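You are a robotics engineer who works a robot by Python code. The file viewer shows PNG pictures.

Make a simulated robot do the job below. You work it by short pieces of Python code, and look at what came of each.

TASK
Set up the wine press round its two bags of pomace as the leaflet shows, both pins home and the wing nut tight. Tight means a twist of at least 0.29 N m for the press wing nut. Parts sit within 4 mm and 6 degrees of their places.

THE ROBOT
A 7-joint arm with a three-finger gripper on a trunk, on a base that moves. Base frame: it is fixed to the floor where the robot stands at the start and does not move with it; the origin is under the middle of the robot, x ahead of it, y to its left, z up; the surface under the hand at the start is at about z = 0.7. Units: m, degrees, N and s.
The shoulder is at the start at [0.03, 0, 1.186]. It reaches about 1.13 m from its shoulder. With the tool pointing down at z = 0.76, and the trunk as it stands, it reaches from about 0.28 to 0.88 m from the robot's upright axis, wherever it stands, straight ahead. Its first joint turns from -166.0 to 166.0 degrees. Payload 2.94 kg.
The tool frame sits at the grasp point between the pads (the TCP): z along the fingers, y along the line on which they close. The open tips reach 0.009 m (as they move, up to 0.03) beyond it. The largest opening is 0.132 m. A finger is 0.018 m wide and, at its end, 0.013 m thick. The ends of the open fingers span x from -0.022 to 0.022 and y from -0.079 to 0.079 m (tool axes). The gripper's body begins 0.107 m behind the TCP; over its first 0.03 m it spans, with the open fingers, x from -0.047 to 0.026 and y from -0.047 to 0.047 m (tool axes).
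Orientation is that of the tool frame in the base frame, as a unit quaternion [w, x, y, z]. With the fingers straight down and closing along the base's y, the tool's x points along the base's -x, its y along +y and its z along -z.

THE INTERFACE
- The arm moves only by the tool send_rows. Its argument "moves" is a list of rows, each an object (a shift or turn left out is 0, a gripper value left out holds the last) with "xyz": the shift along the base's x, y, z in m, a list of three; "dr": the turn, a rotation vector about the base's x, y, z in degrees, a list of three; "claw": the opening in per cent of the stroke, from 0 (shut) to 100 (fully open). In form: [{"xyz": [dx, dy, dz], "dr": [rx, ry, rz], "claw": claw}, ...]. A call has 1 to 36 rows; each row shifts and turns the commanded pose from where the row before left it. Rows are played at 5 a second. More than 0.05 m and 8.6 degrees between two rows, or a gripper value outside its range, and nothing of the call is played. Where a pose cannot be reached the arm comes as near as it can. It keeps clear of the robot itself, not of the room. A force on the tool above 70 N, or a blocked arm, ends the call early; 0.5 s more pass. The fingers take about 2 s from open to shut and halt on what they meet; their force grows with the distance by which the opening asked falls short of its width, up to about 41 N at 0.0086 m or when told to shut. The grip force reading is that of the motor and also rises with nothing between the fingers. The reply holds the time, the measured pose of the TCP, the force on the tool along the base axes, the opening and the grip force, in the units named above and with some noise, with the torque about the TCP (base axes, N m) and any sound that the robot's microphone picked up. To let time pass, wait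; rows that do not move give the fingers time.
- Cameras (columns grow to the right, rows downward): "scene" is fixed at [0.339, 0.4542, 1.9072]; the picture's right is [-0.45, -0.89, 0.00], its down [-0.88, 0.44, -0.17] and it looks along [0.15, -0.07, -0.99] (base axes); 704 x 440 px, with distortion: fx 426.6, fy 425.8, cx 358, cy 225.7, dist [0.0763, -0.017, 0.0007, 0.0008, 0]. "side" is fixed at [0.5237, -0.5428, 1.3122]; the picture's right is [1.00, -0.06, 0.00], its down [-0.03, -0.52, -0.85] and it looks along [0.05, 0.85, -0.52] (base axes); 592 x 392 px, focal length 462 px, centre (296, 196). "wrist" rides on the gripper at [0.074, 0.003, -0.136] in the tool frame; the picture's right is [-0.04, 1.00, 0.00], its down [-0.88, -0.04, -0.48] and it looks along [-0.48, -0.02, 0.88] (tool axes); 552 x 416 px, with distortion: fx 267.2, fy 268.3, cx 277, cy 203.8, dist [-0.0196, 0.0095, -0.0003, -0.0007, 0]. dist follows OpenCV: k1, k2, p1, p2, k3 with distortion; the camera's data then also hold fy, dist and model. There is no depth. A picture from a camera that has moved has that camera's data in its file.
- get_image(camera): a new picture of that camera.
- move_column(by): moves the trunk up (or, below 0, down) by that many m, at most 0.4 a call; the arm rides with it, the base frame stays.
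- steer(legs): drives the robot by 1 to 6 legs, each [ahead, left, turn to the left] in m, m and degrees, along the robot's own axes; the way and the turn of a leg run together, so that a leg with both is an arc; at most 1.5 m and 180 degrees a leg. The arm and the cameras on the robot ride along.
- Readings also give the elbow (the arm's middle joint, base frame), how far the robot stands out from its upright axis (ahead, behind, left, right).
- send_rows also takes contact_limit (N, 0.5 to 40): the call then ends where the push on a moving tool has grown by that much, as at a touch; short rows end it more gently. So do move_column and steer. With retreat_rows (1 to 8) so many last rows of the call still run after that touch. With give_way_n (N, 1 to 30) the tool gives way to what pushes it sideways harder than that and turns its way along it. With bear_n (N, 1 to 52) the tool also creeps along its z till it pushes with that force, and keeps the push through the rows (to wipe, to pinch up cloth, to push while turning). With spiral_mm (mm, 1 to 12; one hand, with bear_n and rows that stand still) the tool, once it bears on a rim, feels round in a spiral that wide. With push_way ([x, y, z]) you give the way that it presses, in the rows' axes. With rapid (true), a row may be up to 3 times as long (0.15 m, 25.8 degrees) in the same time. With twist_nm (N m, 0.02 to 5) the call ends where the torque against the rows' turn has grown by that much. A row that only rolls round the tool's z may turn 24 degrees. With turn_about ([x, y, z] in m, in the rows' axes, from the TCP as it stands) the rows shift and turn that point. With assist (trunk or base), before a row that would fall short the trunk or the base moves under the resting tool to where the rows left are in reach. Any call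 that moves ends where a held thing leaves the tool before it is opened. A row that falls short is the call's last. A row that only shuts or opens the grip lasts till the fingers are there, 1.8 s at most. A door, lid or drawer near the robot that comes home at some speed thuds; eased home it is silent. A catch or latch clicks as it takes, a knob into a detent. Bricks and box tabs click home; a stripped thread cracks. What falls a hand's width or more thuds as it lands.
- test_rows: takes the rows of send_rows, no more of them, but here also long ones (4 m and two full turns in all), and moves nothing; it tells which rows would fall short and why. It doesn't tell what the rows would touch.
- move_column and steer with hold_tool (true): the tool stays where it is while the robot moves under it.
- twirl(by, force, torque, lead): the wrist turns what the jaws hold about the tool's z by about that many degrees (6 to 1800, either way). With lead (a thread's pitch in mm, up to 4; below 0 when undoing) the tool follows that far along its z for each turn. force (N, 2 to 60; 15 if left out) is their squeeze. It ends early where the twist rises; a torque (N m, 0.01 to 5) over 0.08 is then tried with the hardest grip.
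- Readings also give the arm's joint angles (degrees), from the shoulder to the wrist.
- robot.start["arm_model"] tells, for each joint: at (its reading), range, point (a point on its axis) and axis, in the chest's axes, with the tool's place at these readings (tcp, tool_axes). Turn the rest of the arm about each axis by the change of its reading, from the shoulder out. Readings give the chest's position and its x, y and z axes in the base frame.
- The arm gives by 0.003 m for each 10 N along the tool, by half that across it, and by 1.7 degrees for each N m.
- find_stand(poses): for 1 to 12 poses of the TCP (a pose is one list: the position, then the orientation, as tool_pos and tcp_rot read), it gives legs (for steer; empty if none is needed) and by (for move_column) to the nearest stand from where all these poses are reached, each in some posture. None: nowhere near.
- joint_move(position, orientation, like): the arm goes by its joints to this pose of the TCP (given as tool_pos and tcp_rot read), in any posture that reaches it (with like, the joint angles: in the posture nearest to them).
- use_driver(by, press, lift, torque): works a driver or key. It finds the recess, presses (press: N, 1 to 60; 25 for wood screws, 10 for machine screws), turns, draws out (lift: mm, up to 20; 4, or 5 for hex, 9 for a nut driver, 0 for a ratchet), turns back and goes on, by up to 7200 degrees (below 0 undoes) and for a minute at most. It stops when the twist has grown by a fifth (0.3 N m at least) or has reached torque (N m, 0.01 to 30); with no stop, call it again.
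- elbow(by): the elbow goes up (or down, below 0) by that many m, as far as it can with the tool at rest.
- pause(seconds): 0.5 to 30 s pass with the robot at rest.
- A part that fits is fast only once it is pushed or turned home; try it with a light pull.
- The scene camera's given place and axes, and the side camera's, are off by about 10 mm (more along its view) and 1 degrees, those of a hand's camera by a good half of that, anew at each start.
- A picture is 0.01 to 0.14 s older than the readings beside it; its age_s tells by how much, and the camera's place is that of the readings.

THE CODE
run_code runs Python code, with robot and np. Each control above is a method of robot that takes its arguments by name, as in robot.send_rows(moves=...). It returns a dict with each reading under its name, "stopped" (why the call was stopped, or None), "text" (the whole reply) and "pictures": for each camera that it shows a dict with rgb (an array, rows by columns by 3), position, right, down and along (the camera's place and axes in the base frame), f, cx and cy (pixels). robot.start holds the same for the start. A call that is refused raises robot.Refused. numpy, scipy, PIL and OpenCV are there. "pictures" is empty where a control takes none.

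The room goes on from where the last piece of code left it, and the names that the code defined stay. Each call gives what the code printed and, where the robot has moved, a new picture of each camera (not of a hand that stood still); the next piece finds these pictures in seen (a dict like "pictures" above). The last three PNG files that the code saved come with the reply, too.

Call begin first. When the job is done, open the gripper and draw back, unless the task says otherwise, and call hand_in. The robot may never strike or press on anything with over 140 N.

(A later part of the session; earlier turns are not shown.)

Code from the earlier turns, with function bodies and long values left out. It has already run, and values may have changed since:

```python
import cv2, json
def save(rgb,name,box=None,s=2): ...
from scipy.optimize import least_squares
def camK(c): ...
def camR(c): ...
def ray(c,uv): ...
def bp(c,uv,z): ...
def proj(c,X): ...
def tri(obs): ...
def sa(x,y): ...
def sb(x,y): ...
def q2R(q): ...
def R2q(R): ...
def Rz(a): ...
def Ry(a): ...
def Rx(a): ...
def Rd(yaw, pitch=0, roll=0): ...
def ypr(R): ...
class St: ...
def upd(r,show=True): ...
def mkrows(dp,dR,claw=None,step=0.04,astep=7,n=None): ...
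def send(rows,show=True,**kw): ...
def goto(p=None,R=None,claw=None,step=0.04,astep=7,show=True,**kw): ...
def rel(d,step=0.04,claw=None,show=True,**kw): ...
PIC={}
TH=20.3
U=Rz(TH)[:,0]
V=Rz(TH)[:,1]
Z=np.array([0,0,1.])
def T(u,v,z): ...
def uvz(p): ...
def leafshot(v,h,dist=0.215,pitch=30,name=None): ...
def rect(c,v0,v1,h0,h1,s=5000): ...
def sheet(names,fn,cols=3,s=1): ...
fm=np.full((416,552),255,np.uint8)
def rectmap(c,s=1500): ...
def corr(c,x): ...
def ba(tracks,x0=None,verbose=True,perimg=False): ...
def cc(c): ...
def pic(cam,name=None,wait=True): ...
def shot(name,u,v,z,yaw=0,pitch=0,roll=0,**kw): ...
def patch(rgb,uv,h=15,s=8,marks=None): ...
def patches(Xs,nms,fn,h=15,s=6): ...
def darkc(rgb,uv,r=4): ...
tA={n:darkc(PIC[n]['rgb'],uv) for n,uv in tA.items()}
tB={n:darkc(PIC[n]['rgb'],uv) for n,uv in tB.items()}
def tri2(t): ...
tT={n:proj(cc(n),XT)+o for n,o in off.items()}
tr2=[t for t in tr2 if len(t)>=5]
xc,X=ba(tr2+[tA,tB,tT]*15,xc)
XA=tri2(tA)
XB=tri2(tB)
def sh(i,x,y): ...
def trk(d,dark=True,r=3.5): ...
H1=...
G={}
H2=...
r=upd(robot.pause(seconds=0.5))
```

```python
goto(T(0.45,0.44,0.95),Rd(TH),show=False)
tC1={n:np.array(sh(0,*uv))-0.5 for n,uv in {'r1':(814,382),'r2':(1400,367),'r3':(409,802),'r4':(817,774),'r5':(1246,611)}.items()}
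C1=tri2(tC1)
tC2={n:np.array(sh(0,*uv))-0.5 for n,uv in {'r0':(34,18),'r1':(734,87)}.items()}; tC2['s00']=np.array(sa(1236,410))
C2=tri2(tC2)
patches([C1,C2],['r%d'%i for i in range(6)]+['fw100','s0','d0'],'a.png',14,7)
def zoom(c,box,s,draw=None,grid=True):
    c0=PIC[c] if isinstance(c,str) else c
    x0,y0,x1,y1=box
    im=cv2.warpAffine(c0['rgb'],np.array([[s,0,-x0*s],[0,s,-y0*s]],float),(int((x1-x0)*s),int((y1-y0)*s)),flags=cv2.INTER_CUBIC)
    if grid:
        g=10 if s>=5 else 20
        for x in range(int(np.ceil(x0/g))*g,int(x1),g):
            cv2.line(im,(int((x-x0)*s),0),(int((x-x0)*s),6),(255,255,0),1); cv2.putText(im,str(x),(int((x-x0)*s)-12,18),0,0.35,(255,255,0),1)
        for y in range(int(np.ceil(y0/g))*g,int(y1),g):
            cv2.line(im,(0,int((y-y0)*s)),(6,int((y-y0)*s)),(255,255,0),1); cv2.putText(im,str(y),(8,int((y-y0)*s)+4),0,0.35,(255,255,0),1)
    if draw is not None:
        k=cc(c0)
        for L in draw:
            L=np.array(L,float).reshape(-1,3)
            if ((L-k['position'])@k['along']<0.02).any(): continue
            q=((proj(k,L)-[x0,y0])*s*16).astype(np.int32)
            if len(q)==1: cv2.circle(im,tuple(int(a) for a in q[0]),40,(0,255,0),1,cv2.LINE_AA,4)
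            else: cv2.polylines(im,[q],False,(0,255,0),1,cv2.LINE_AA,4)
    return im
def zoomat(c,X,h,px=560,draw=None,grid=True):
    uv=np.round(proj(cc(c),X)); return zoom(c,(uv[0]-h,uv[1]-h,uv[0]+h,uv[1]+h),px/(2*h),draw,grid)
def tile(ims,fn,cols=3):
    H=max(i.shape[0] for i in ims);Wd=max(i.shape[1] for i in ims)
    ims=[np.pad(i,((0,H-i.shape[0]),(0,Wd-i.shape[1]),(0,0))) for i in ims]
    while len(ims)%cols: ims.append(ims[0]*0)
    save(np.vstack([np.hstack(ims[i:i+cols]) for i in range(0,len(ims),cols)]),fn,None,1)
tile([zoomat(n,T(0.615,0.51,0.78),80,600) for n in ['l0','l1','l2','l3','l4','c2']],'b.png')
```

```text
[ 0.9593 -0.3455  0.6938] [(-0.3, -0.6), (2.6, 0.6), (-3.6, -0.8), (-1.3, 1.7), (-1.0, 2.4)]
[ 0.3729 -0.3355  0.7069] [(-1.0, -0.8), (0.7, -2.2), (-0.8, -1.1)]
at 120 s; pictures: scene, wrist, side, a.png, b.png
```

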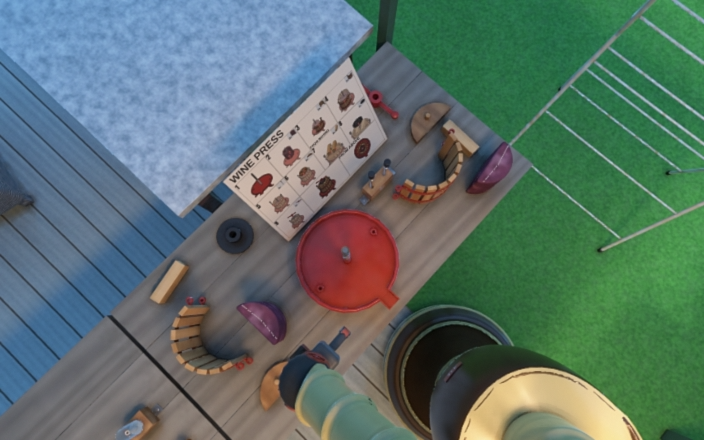

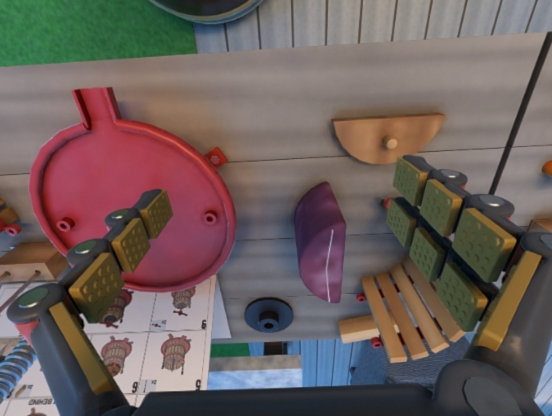

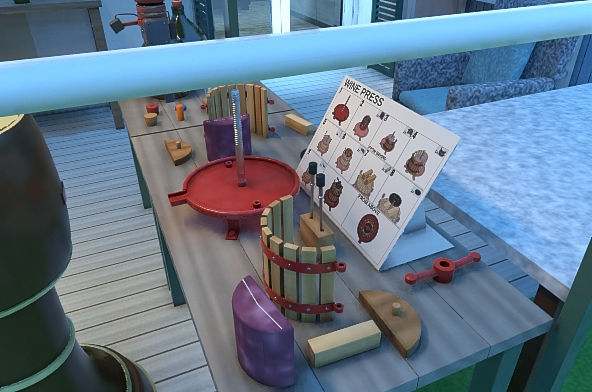

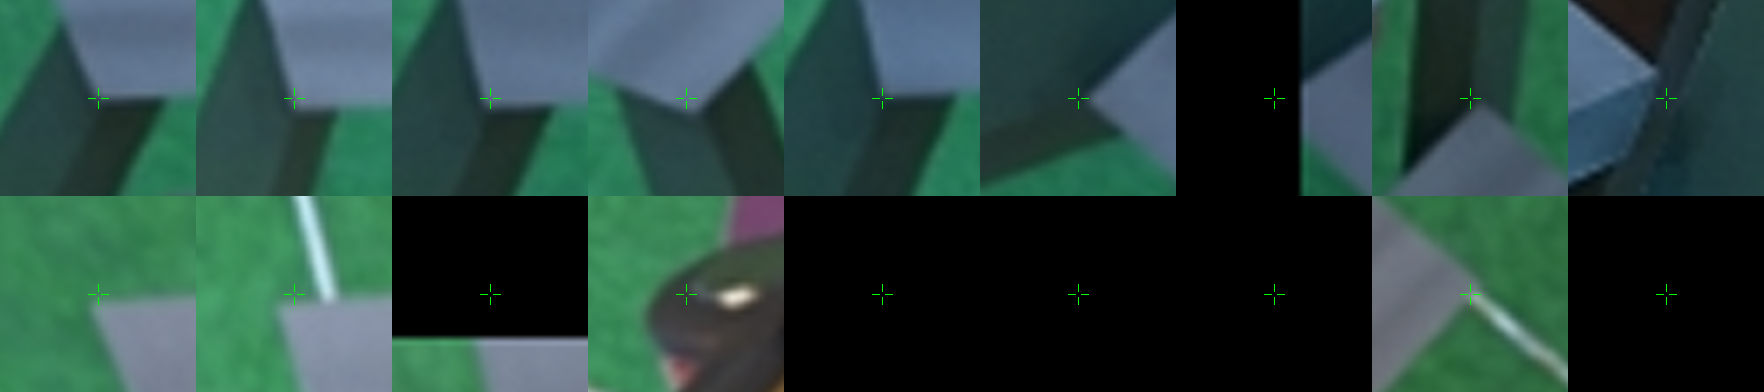

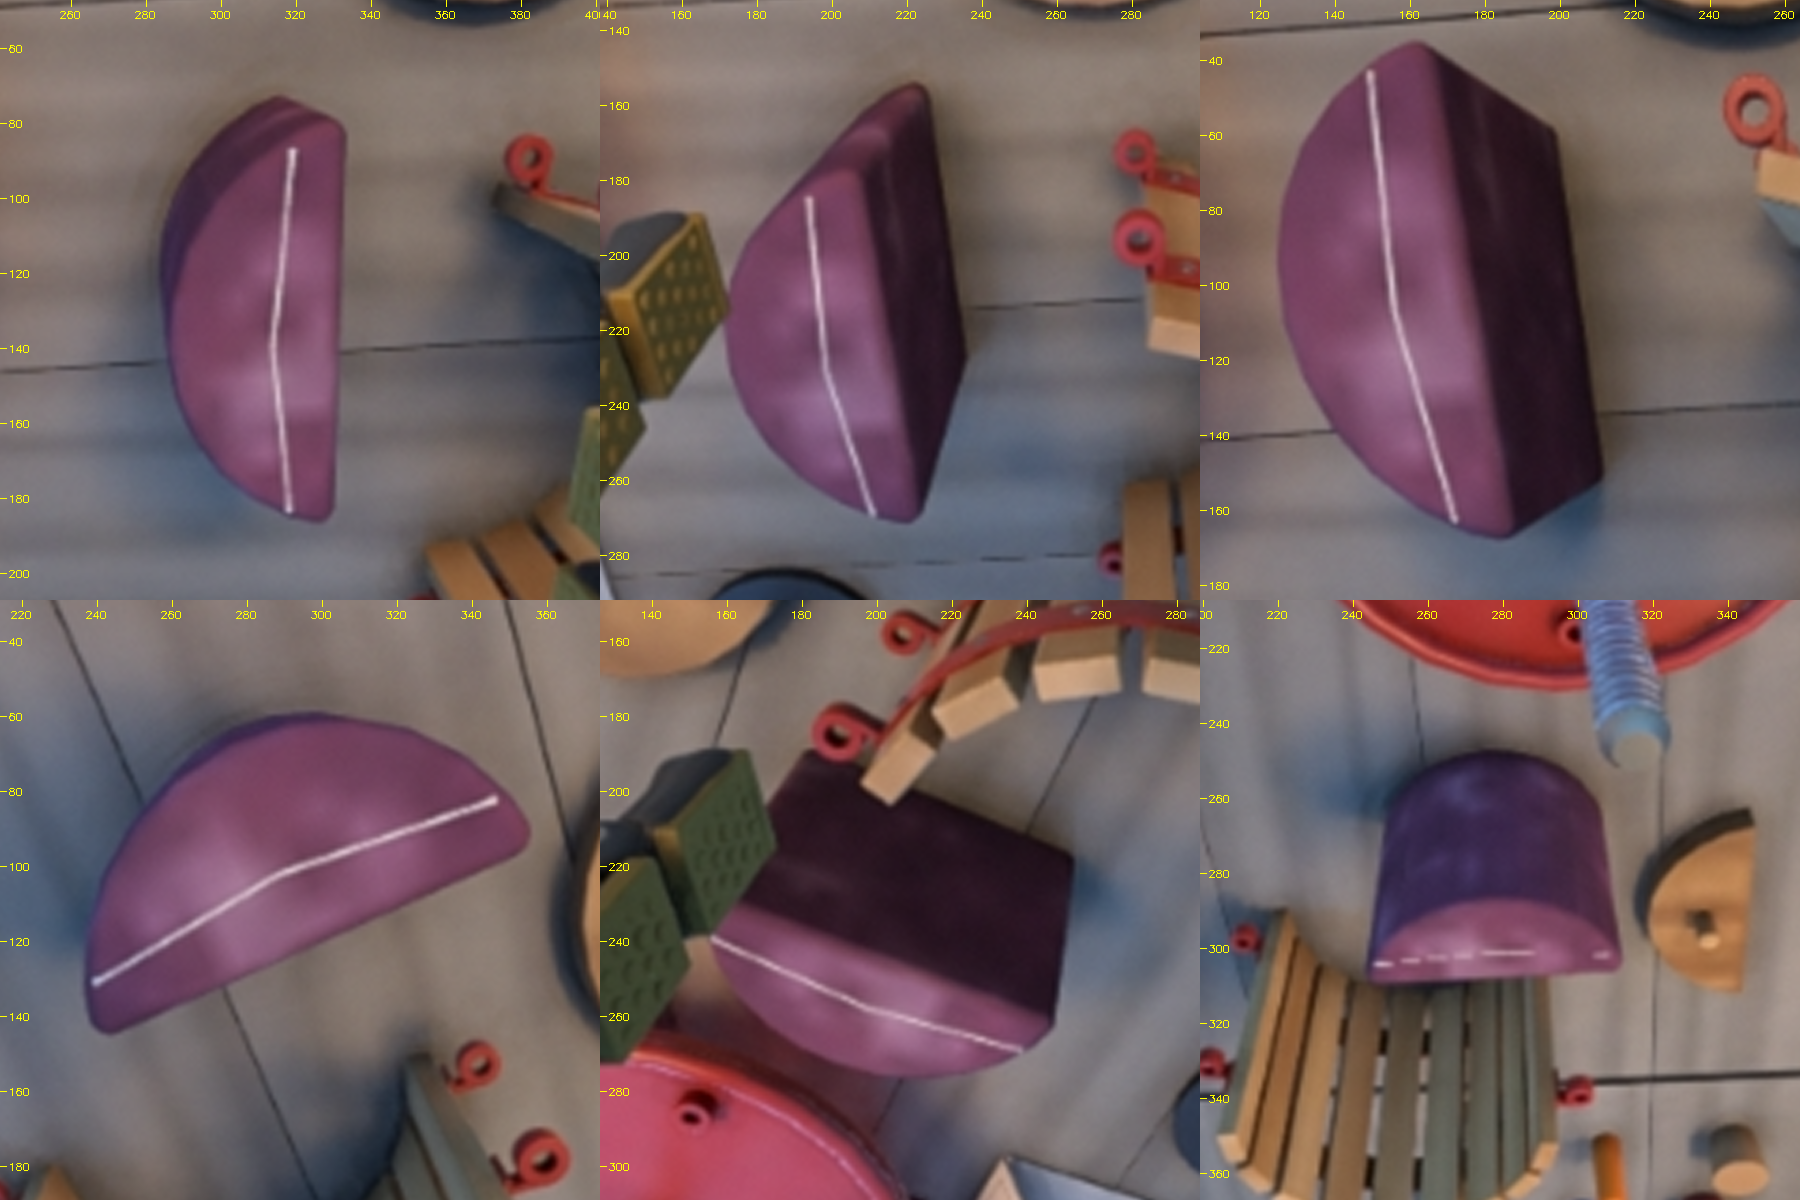

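```python
tC1={n:proj(cc(n),C1)+np.array(o)/7 for n,o in {'r0':(0,2),'r1':(3,12),'r2':(-5,11),'r3':(9,15),'r4':(-2,-3),'r5':(12,0),'s0':(10,4),'d0':(-9,-25)}.items()}
tC2={n:proj(cc(n),C2)+np.array(o)/7 for n,o in {'r0':(-5,10),'r1':(-15,12),'s0':(3,0)}.items()}
b2n={'l0':(319.1,87),'l1':(193.7,184.8),'l2':(149.3,43.5),'l3':(346,82.1)}
b2m={'l0':(313.8,139.8),'l1':(198.3,230.1),'l2':(155.7,107.5),'l3':(289.2,102.3),'l4':(198,257.8)}
b2f={'l0':(318.1,183.3),'l1':(210.8,269.1),'l2':(172,162.9),'l3':(239.3,131.1),'l4':(238.3,269)}
for n in ['r0','r2','r4','r5','fw100','l0','l1','l2','l4','t0','t1']:
    for t,X in ((tA,XA),(tB,XB)):
        q=proj(cc(n),X)
        if 8<q[0]<544 and 8<q[1]<408 and fm[int(q[1]),int(q[0])]:
            dist=np.linalg.norm(X-PIC[n]['position']); d=darkc(PIC[n]['rgb'],q,int(round(max(3,267*0.0065/dist)))); print(n,q,d-q); 
            if np.linalg.norm(d-q)<3: t[n]=d
patches([XA,XB],['r0','r2','r4','r5','fw100','l0','l1','l2','l4','t0','t1'],'a.png',14,6)
def ba2(tracks,zc,x0,verbose=True):
    nm=sorted({n for t in tracks for n in t})
    idx={n:[(j,t[n]) for j,t in enumerate(tracks) if n in t] for n in nm}
    idx={n:(np.array([a for a,b in v]),np.array([b for a,b in v],float)) for n,v in idx.items()}
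    wn=[n for n in nm if PIC[n]['rgb'].shape[0]==416]
    def cams(x):
        C={n:corr(PIC[n],x[6:12] if PIC[n]['rgb'].shape[0]==440 else x[12:18] if PIC[n]['rgb'].shape[0]==392 else x[:6]) for n in nm}
        for i,n in enumerate(wn): C[n]=corr(C[n],x[18+6*i:24+6*i])
        return C
    def pts(C):
        A=np.zeros((len(tracks),3,3));b=np.zeros((len(tracks),3))
        for n,(j,uv) in idx.items():
            r=ray(C[n],uv);M=np.eye(3)-r[:,:,None]*r[:,None,:]
            w=1. if C[n]['rgb'].shape[0]==416 else 0.2
            A[j]+=w*M;b[j]+=w*M@C[n]['position']
        return np.linalg.solve(A,b[...,None])[...,0]
    def res(x,det=False):
        C=cams(x);X=pts(C)
        o={n:proj(C[n],X[j])-uv for n,(j,uv) in idx.items()}
        if det: return o,X
        return np.r_[np.concatenate([v.ravel() for v in o.values()])/0.4,x[:18]/np.tile([.012]*3+[.007]*3,3),x[18:]/np.tile([.001]*3+[.0004]*3,len(wn)),[(X[j,2]-z)/0.001 for j,z in zc]]
    s=least_squares(res,np.r_[x0[:18],np.zeros(6*len(wn))],x_scale=0.01,max_nfev=8)
    o,X=res(s.x,True)
    for n in nm: print(n,len(o[n]),o[n].mean(0),np.sqrt((o[n]**2).mean()).round(2), (np.degrees(s.x[18+6*wn.index(n):21+6*wn.index(n)]).round(2),(s.x[21+6*wn.index(n):24+6*wn.index(n)]*1000).round(1)) if n in wn else '')
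    print(np.degrees(s.x[:18].reshape(3,6)[:,:3]),s.x[:18].reshape(3,6)[:,3:]*1000)
    return s.x[:18],X
TR=[tC1,tC2,tA,tB,tT,b2n,b2m,b2f]
tr3=[{n:u for n,u in t.items() if n!='w0'} for t in tr2][::2]
xc2,X=ba2(TR+tr3,[(0,.7),(1,.7)],xc)
print(uvz(X[:8]))
```

```text
r0 [349.5145 142.3057] [ 0.8557 -0.2107]
r0 [480.7754 134.8189] [ 2.4612 -0.4273]
r2 [456.6246 131.7271] [0.8916 1.4123]
r4 [525.8674  24.9085] [1.2419 0.6111]
r5 [387.2014 263.12  ] [ 0.0693 -0.4987]
r5 [425.678  328.5502] [1.2044 5.6484]
fw100 [345.7052 291.3528] [-0.7815  0.9733]
fw100 [377.3834 351.7124] [-0.2059 -2.3942]
l0 [ 45.4864 108.7156] [-1.1512 -1.3954]
l0 [196.1061  98.5851] [-1.79   -1.0258]
l1 [ 95.5986 185.4992] [-2.536  -0.9663]
l2 [44.45   73.5462] [-1.1434 -1.4662]
l4 [126.6166 349.9179] [2.8703 4.4885]
l4 [151.3765 285.9237] [-1.2709  1.1331]
c0 74 [-0.0017  0.0048] 0.11 (array([0.01, 0.07, 0.  ]), array([ 0.3, -0.4, -0.7]))
c1 53 [ 0.0203 -0.0102] 0.17 (array([ 0.09,  0.06, -0.02]), array([ 0.3, -0.3,  0. ]))
c2 39 [-0.0041 -0.0178] 0.15 (array([ 0.06,  0.03, -0.06]), array([-0.1, -0.3,  0.4]))
c3 48 [ 0.0154 -0.0078] 0.18 (array([0.01, 0.02, 0.07]), array([ 0.3, -0.3, -0.9]))
c4 48 [-0.016  -0.0025] 0.16 (array([ 0.02, -0.06, -0.05]), array([0.1, 0.1, 0.3]))
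c5 58 [0.0087 0.0041] 0.11 (array([-0.  ,  0.05,  0.03]), array([ 0.2,  0.1, -0. ]))
c6 12 [-0.0676  0.022 ] 0.16 (array([ 0.  , -0.1 ,  0.02]), array([-0.5,  0.2,  0.3]))
c7 33 [ 0.0137 -0.012 ] 0.16 (array([0.02, 0.02, 0.02]), array([ 0.1, -0.1,  0.2]))
c8 57 [-0.0066  0.0023] 0.15 (array([-0.03,  0.03, -0.05]), array([-0.2,  0.2,  0.1]))
d0 36 [0.0058 0.0086] 0.17 
fw100 2 [-0.0032  0.2749] 1.03 (array([-0.13,  0.04,  0.04]), array([ 0.1,  0.3, -0.3]))
l0 5 [ 0.0913 -0.0282] 0.3 (array([ 0.02,  0.05, -0.04]), array([ 0.3, -0.2,  0. ]))
l1 4 [0.0904 0.0363] 0.27 (array([-0.02,  0.04,  0.01]), array([0.1, 0.2, 0.2]))
l2 4 [-0.0178  0.0288] 0.15 (array([-0.  , -0.03,  0.  ]), array([-0.2,  0.1, -0.1]))
l3 3 [-0.1145  0.1425] 0.32 (array([-0.04, -0.03, -0.01]), array([-0.3,  0.4,  0.2]))
l4 3 [ 0.0108 -0.244 ] 0.37 (array([ 0.05, -0.01,  0.02]), array([-0.1, -0.3,  0. ]))
r0 4 [-0.2711  0.0336] 0.47 (array([-0.05, -0.09,  0.04]), array([-0.2,  0.1,  0.5]))
r1 2 [-0.0084 -0.002 ] 0.18 (array([ 0.01, -0.03,  0.02]), array([-0.1, -0.1, -0. ]))
r2 2 [ 0.1105 -0.1309] 0.14 (array([ 0.04,  0.02, -0.01]), array([ 0.1, -0.2,  0.1]))
r3 1 [-0.5471 -0.3272] 0.45 (array([ 0.05, -0.07,  0.01]), array([-0.2, -0.2,  0.1]))
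r4 2 [0.2163 0.1665] 0.23 (array([-0.03,  0.04, -0.01]), array([ 0.2,  0.2, -0. ]))
r5 2 [-0.1486  0.5095] 0.47 (array([-0.08, -0.06, -0.02]), array([-0.2,  0.5, -0.4]))
s0 19 [ 0.0054 -0.0179] 0.2 
s00 3 [-0.0805  0.104 ] 0.12 
[[-0.724   0.0843  0.5621]
 [ 0.2955  0.5551 -0.5063]
 [-0.1158  0.3419  0.2893]] [[-1.2734 -1.5848  1.7196]
 [-1.8244 -9.9121 -0.9331]
 [-1.0065 -2.3057  0.8363]]
[[ 0.9532 -0.34    0.7   ]
 [ 0.3757 -0.342   0.7003]
 [ 0.5708  0.1327  0.7695]
 [ 0.5695  0.3401  0.7666]
 [ 0.57    0.2366  0.9926]
 [ 0.5589  0.499   0.822 ]
 [ 0.619   0.494   0.8226]
 [ 0.6786  0.5006  0.8227]]
at 120 s; pictures: a.png
```

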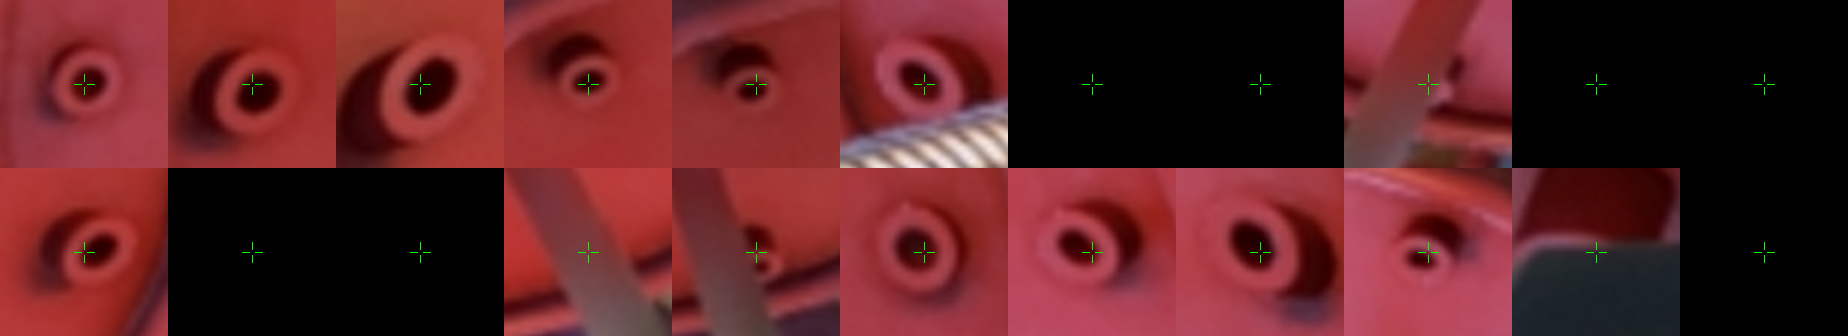

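```python
tB.pop('fw100',None); tB.pop('l4',None)
import io,contextlib
with contextlib.redirect_stdout(io.StringIO()):
    xc,X=ba2(TR+tr3,[(0,.7),(1,.7),(2,.768),(3,.768)],xc2)
print(xc[:6],uvz(X[:8]))
XA,XB,XT=X[2:5]
def ortho(c,u,v,z,h=0.09,px=600,draw=None,g=0.01):
    # view from above as the robot stands: up = +u, left = +v
    k=cc(c); s=px/(2*h)
    yy,xx=np.mgrid[0:px,0:px]
    Xw=(u+h-yy/s)[...,None]*U+(v+h-xx/s)[...,None]*V+z*Z
    Y=(Xw.reshape(-1,3)-k['position'])@camR(k)
    ok=((Y[:,2]>0.02)&(np.hypot(Y[:,0],Y[:,1])/np.maximum(Y[:,2],1e-3)<1.5)).reshape(px,px)
    p=proj(k,Xw.reshape(-1,3)).reshape(px,px,2).astype(np.float32); p[~ok]=-10
    im=cv2.remap(k['rgb'],p[...,0],p[...,1],cv2.INTER_CUBIC)
    for a in np.arange(np.ceil((v-h)/g)*g,v+h,g):
        x=int(round((v+h-a)*s)); cv2.line(im,(x,0),(x,6),(255,255,0),1)
        if g*s>40 or round(a/g)%2==0: cv2.putText(im,'%d'%round(a*1000),(x-12,18),0,0.35,(255,255,0),1)
    for a in np.arange(np.ceil((u-h)/g)*g,u+h,g):
        y=int(round((u+h-a)*s)); cv2.line(im,(0,y),(6,y),(255,255,0),1)
        if g*s>40 or round(a/g)%2==0: cv2.putText(im,'%d'%round(a*1000),(8,y+4),0,0.35,(255,255,0),1)
    for L in (draw or []):
        L=np.array(L,float).reshape(-1,np.shape(L)[-1])
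        q=(np.c_[(v+h-L[:,1])*s,(u+h-L[:,0])*s]*16).astype(np.int32)
        if len(q)==1: cv2.drawMarker(im,tuple(int(round(a/16)) for a in q[0]),(0,255,0),cv2.MARKER_CROSS,9,1)
        else: cv2.polylines(im,[q],False,(0,255,0),1,cv2.LINE_AA,4)
    return im
tile([ortho(n,0.62,0.49,0.821) for n in ['l0','l2','l3']]+[ortho(n,0.44,-0.19,0.821) for n in ['r1','r2','fw100']],'a.png')
tile([ortho(n,0.49,0.60,0.72) for n in ['l1','l3','l4']]+[ortho(n,0.69,-0.22,0.72) for n in ['r4','r5','fw100']],'b.png')
```

```text
[-0.0119  0.0013  0.0094 -0.0012 -0.0014  0.002 ] [[ 0.9532 -0.34    0.6997]
 [ 0.3758 -0.342   0.7003]
 [ 0.5708  0.1327  0.7687]
 [ 0.5696  0.3404  0.7677]
 [ 0.5701  0.2367  0.9926]
 [ 0.559   0.4989  0.8224]
 [ 0.619   0.494   0.823 ]
 [ 0.6785  0.5006  0.823 ]]
at 120 s; pictures: a.png, b.png
```

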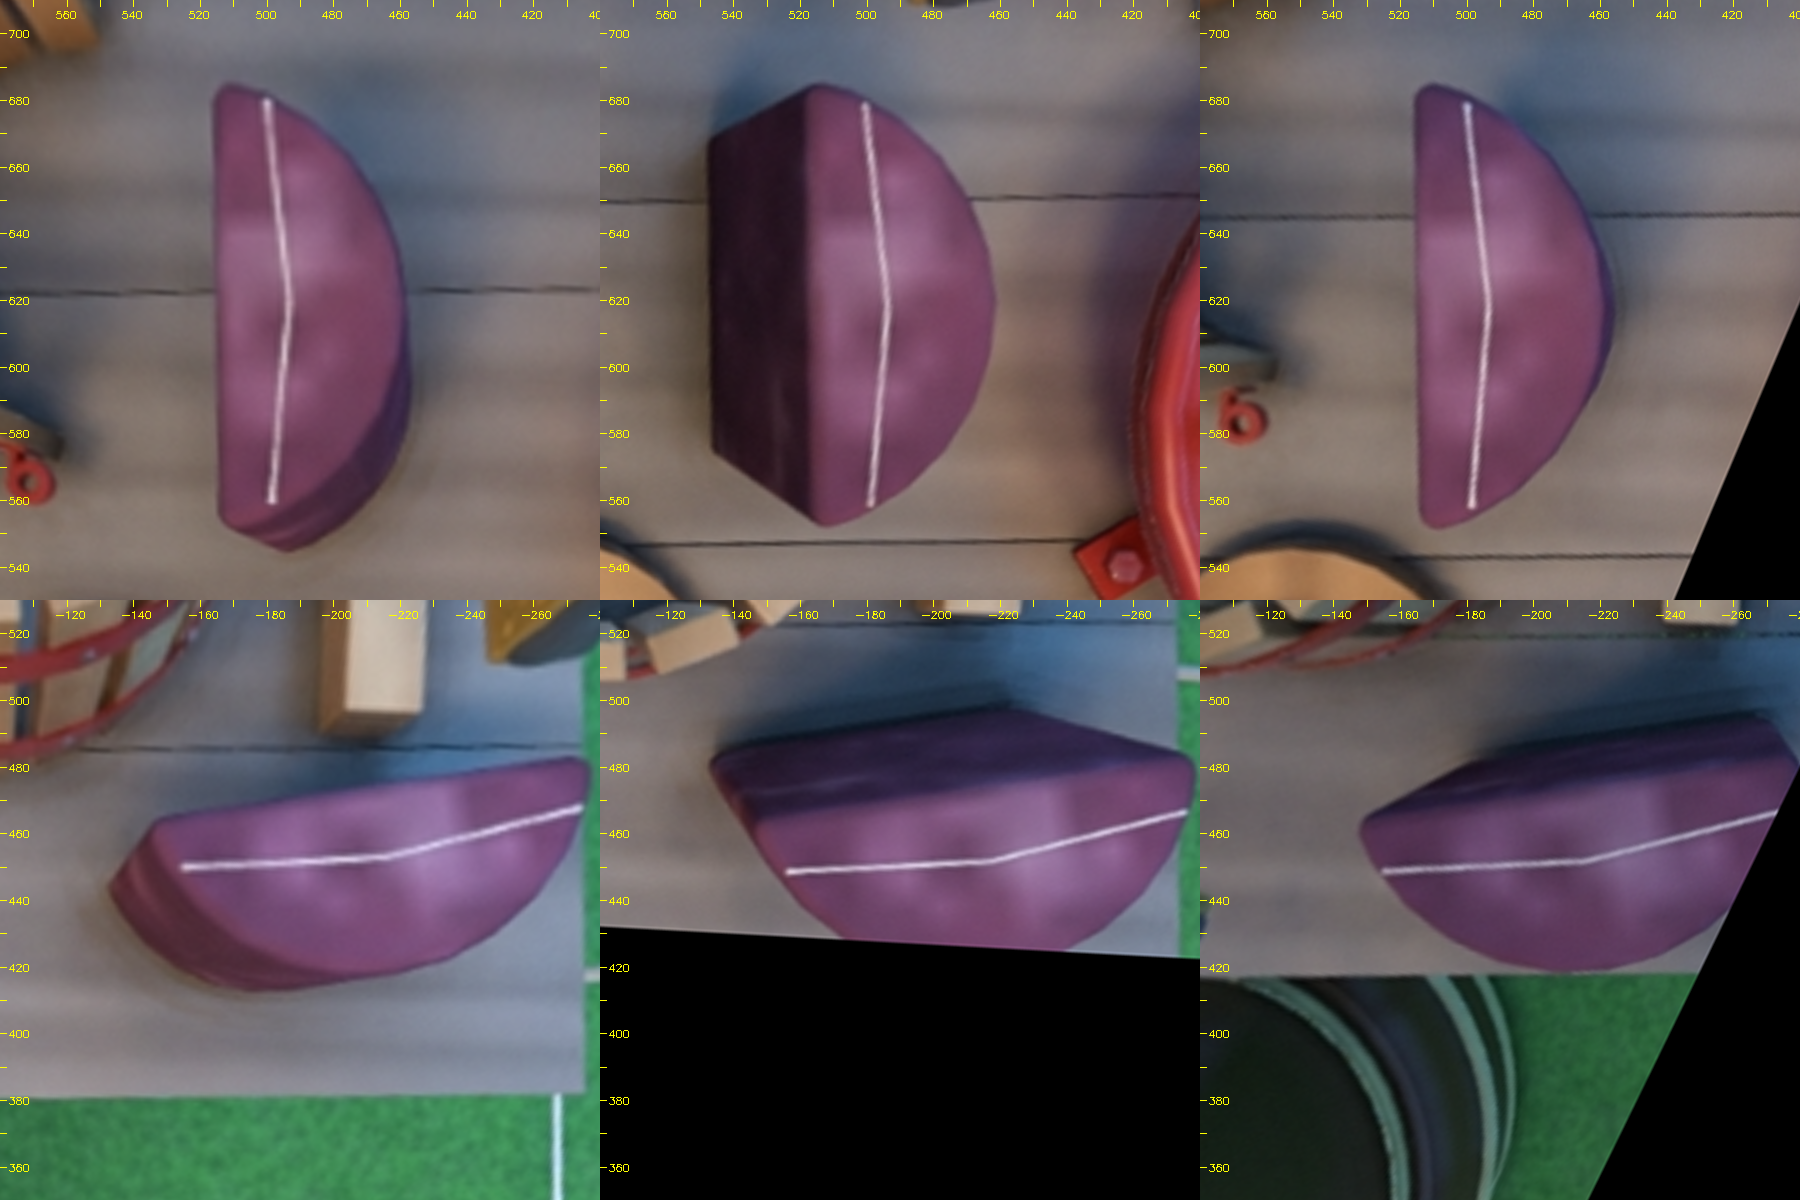

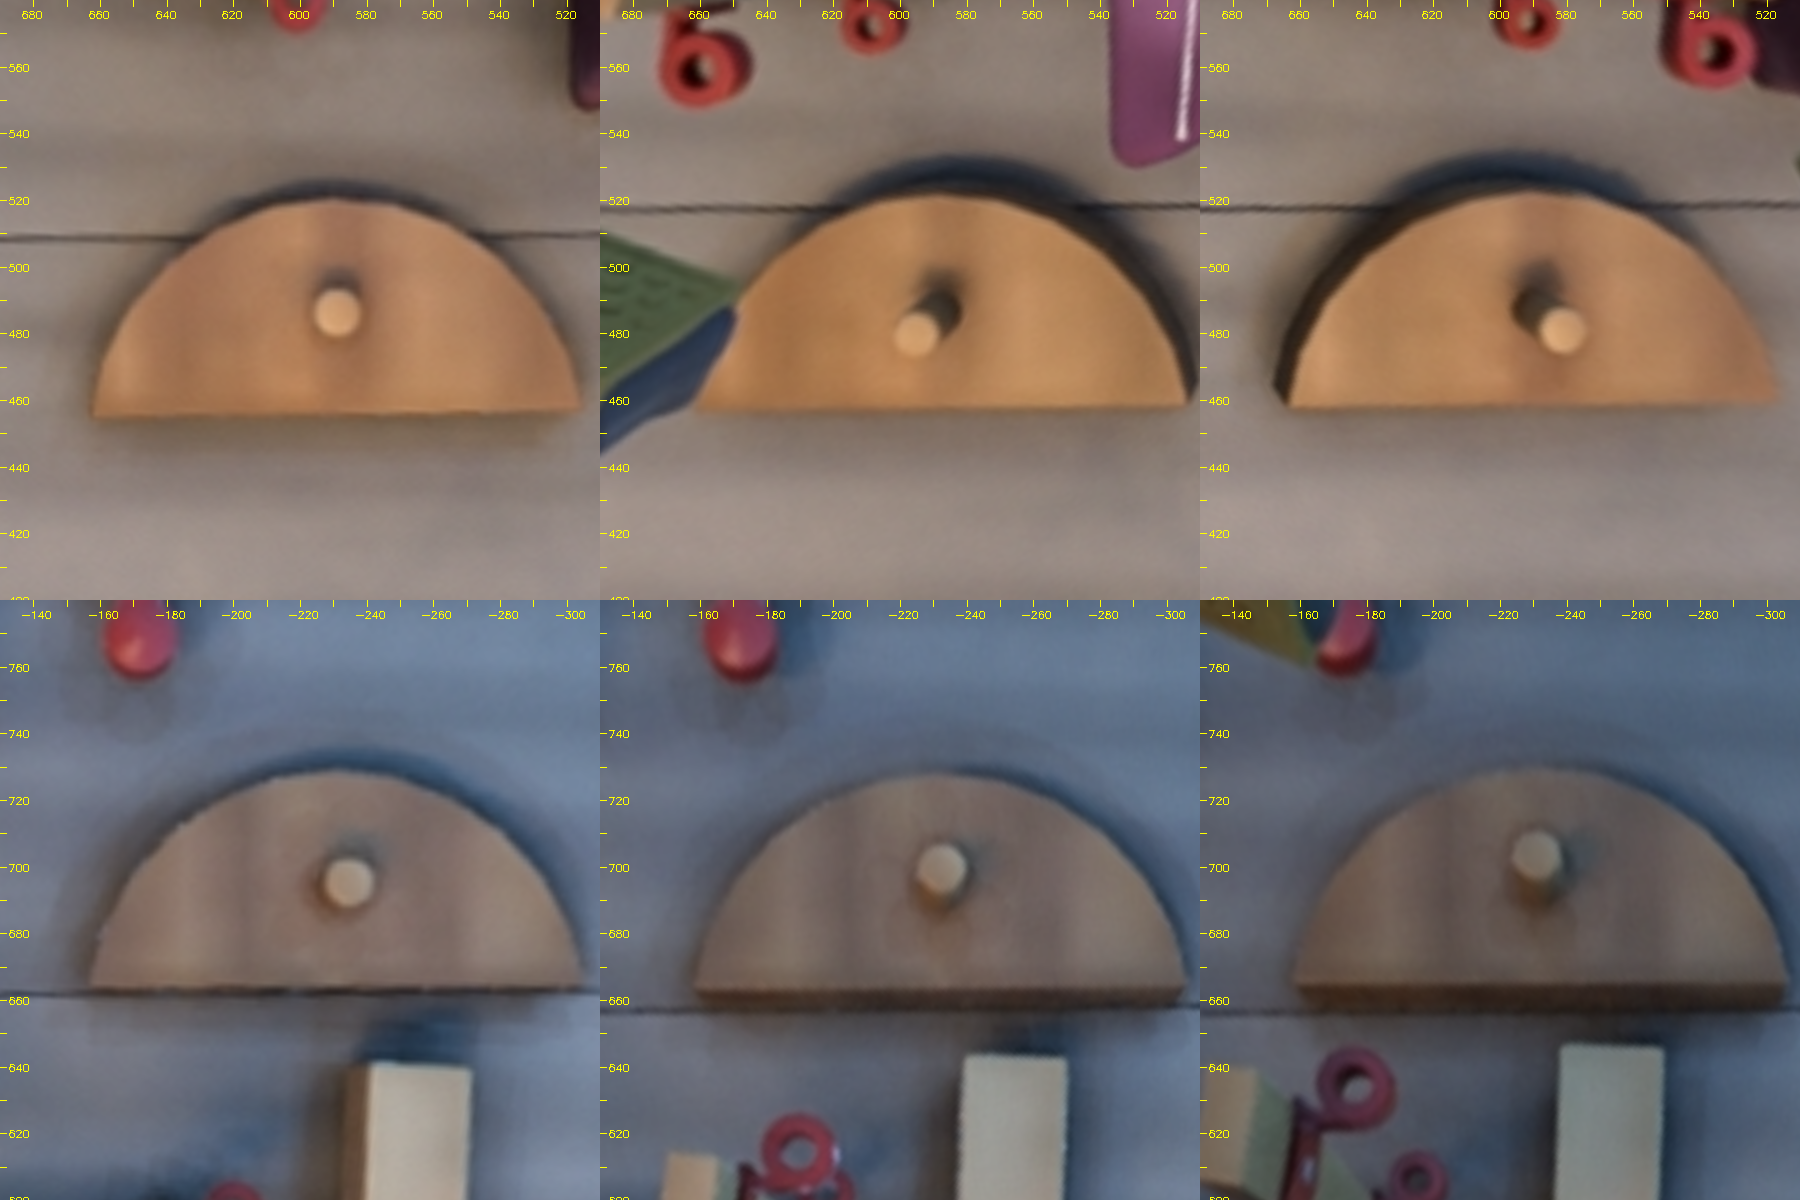

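```python
XL=X[8:]; LC=XL.mean(0); u_,s_,vt=np.linalg.svd(XL-LC); Ln=vt[2]*np.sign(vt[2][2]); Lv=np.cross(Ln,Z); Lv/=np.linalg.norm(Lv); Lv*=np.sign(Lv@V); Lup=np.cross(Lv,Ln); Lup*=np.sign(Lup[2])
print(uvz(LC),uvz(Ln),uvz(Lv),uvz(Lup),s_/np.sqrt(len(XL)))
def lrect(n,a0,a1,h0,h1,s=8000):
    k=cc(n); aa,hh=np.meshgrid(np.arange(a0,a1,1/s),np.arange(h1,h0,-1/s))
    Xw=LC-aa[...,None]*Lv+hh[...,None]*Lup
    p=proj(k,Xw.reshape(-1,3)).reshape(aa.shape+(2,)).astype(np.float32)
    return cv2.remap(k['rgb'],p[...,0],p[...,1],cv2.INTER_CUBIC)
save(lrect('L1',-0.2,0.3,-0.16,0.18,3000),'a.png',None,1)
save(lrect('L2',-0.2,0.3,-0.16,0.18,3000),'b.png',None,1)
```

```text
[0.8234 0.1667 0.86  ] [-0.8667 -0.0103  0.4987] [-0.0118  0.9999  0.    ] [0.4986 0.0059 0.8668] [0.0824 0.0732 0.0003]
at 120 s; pictures: a.png, b.png
```

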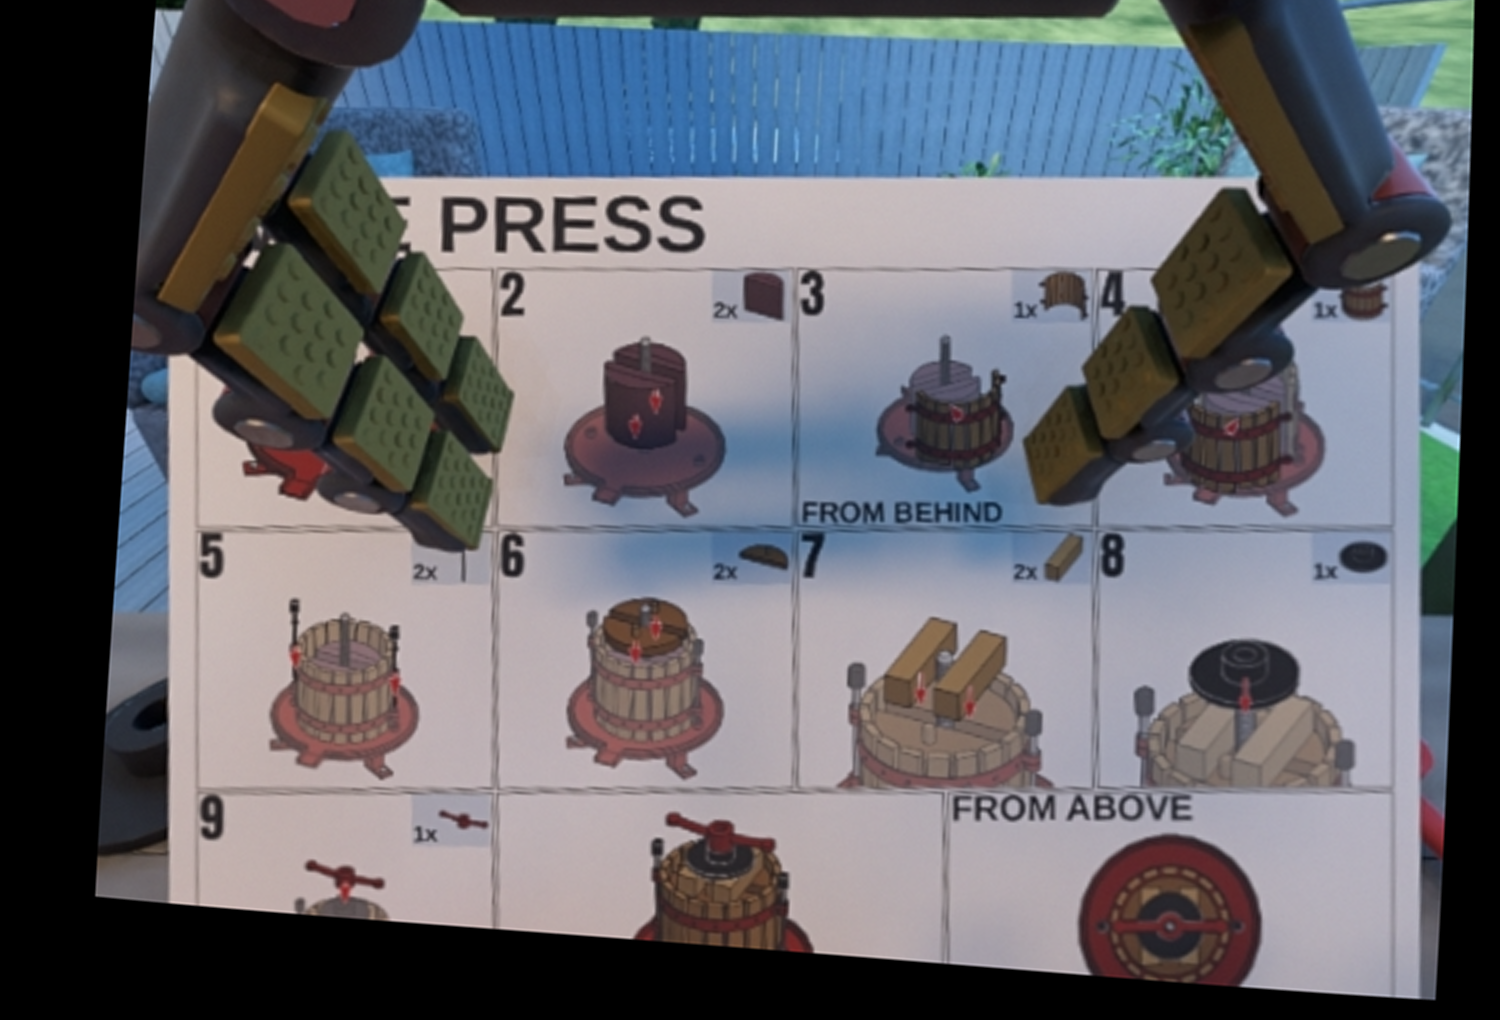

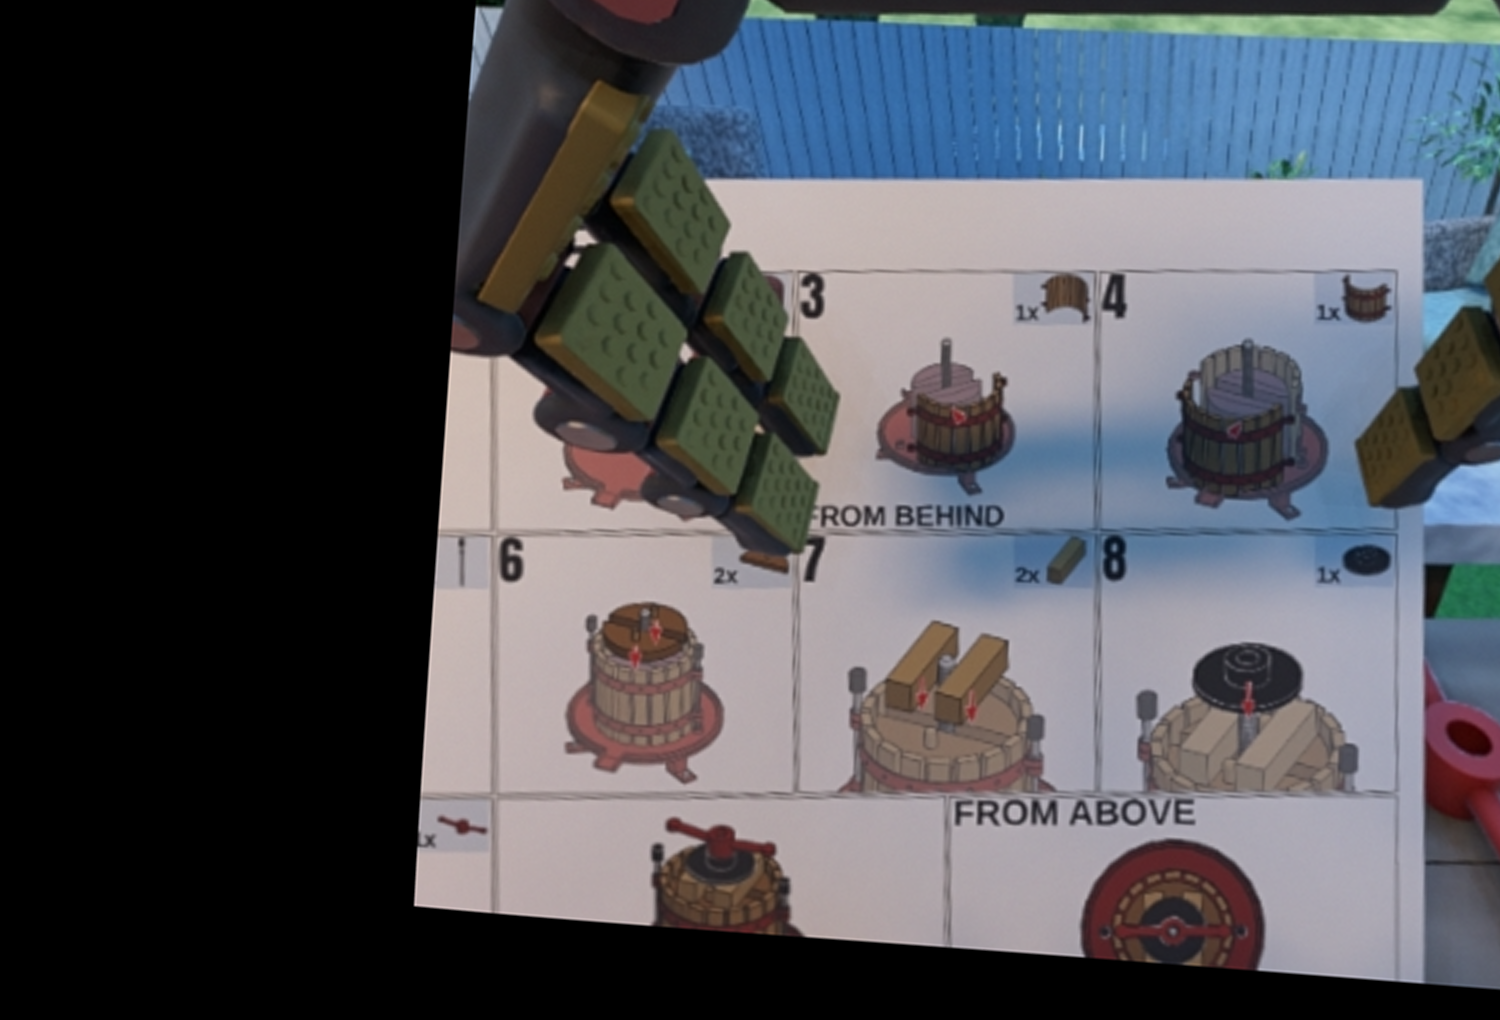

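```python
def enh(im,g=0.6):
    return (255*np.clip(im/np.percentile(im,98),0,1)**g).astype(np.uint8)
tile([enh(lrect('L1',-0.02,0.05,0.005,0.075,12000),0.5),enh(lrect('L4',-0.02,0.05,0.005,0.075,12000),0.5)],'a.png',2)
tile([enh(lrect('L1',0.075,0.155,-0.085,-0.02,11000),1),enh(lrect('L2',0.175,0.255,-0.085,-0.02,11000),1),enh(lrect('L1',0.155,0.225,-0.16,-0.095,11000),0.6),enh(lrect('L6',0.155,0.225,-0.17,-0.095,11000),0.6)],'b.png',2)
```

```text
at 120 s; pictures: a.png, b.png
```

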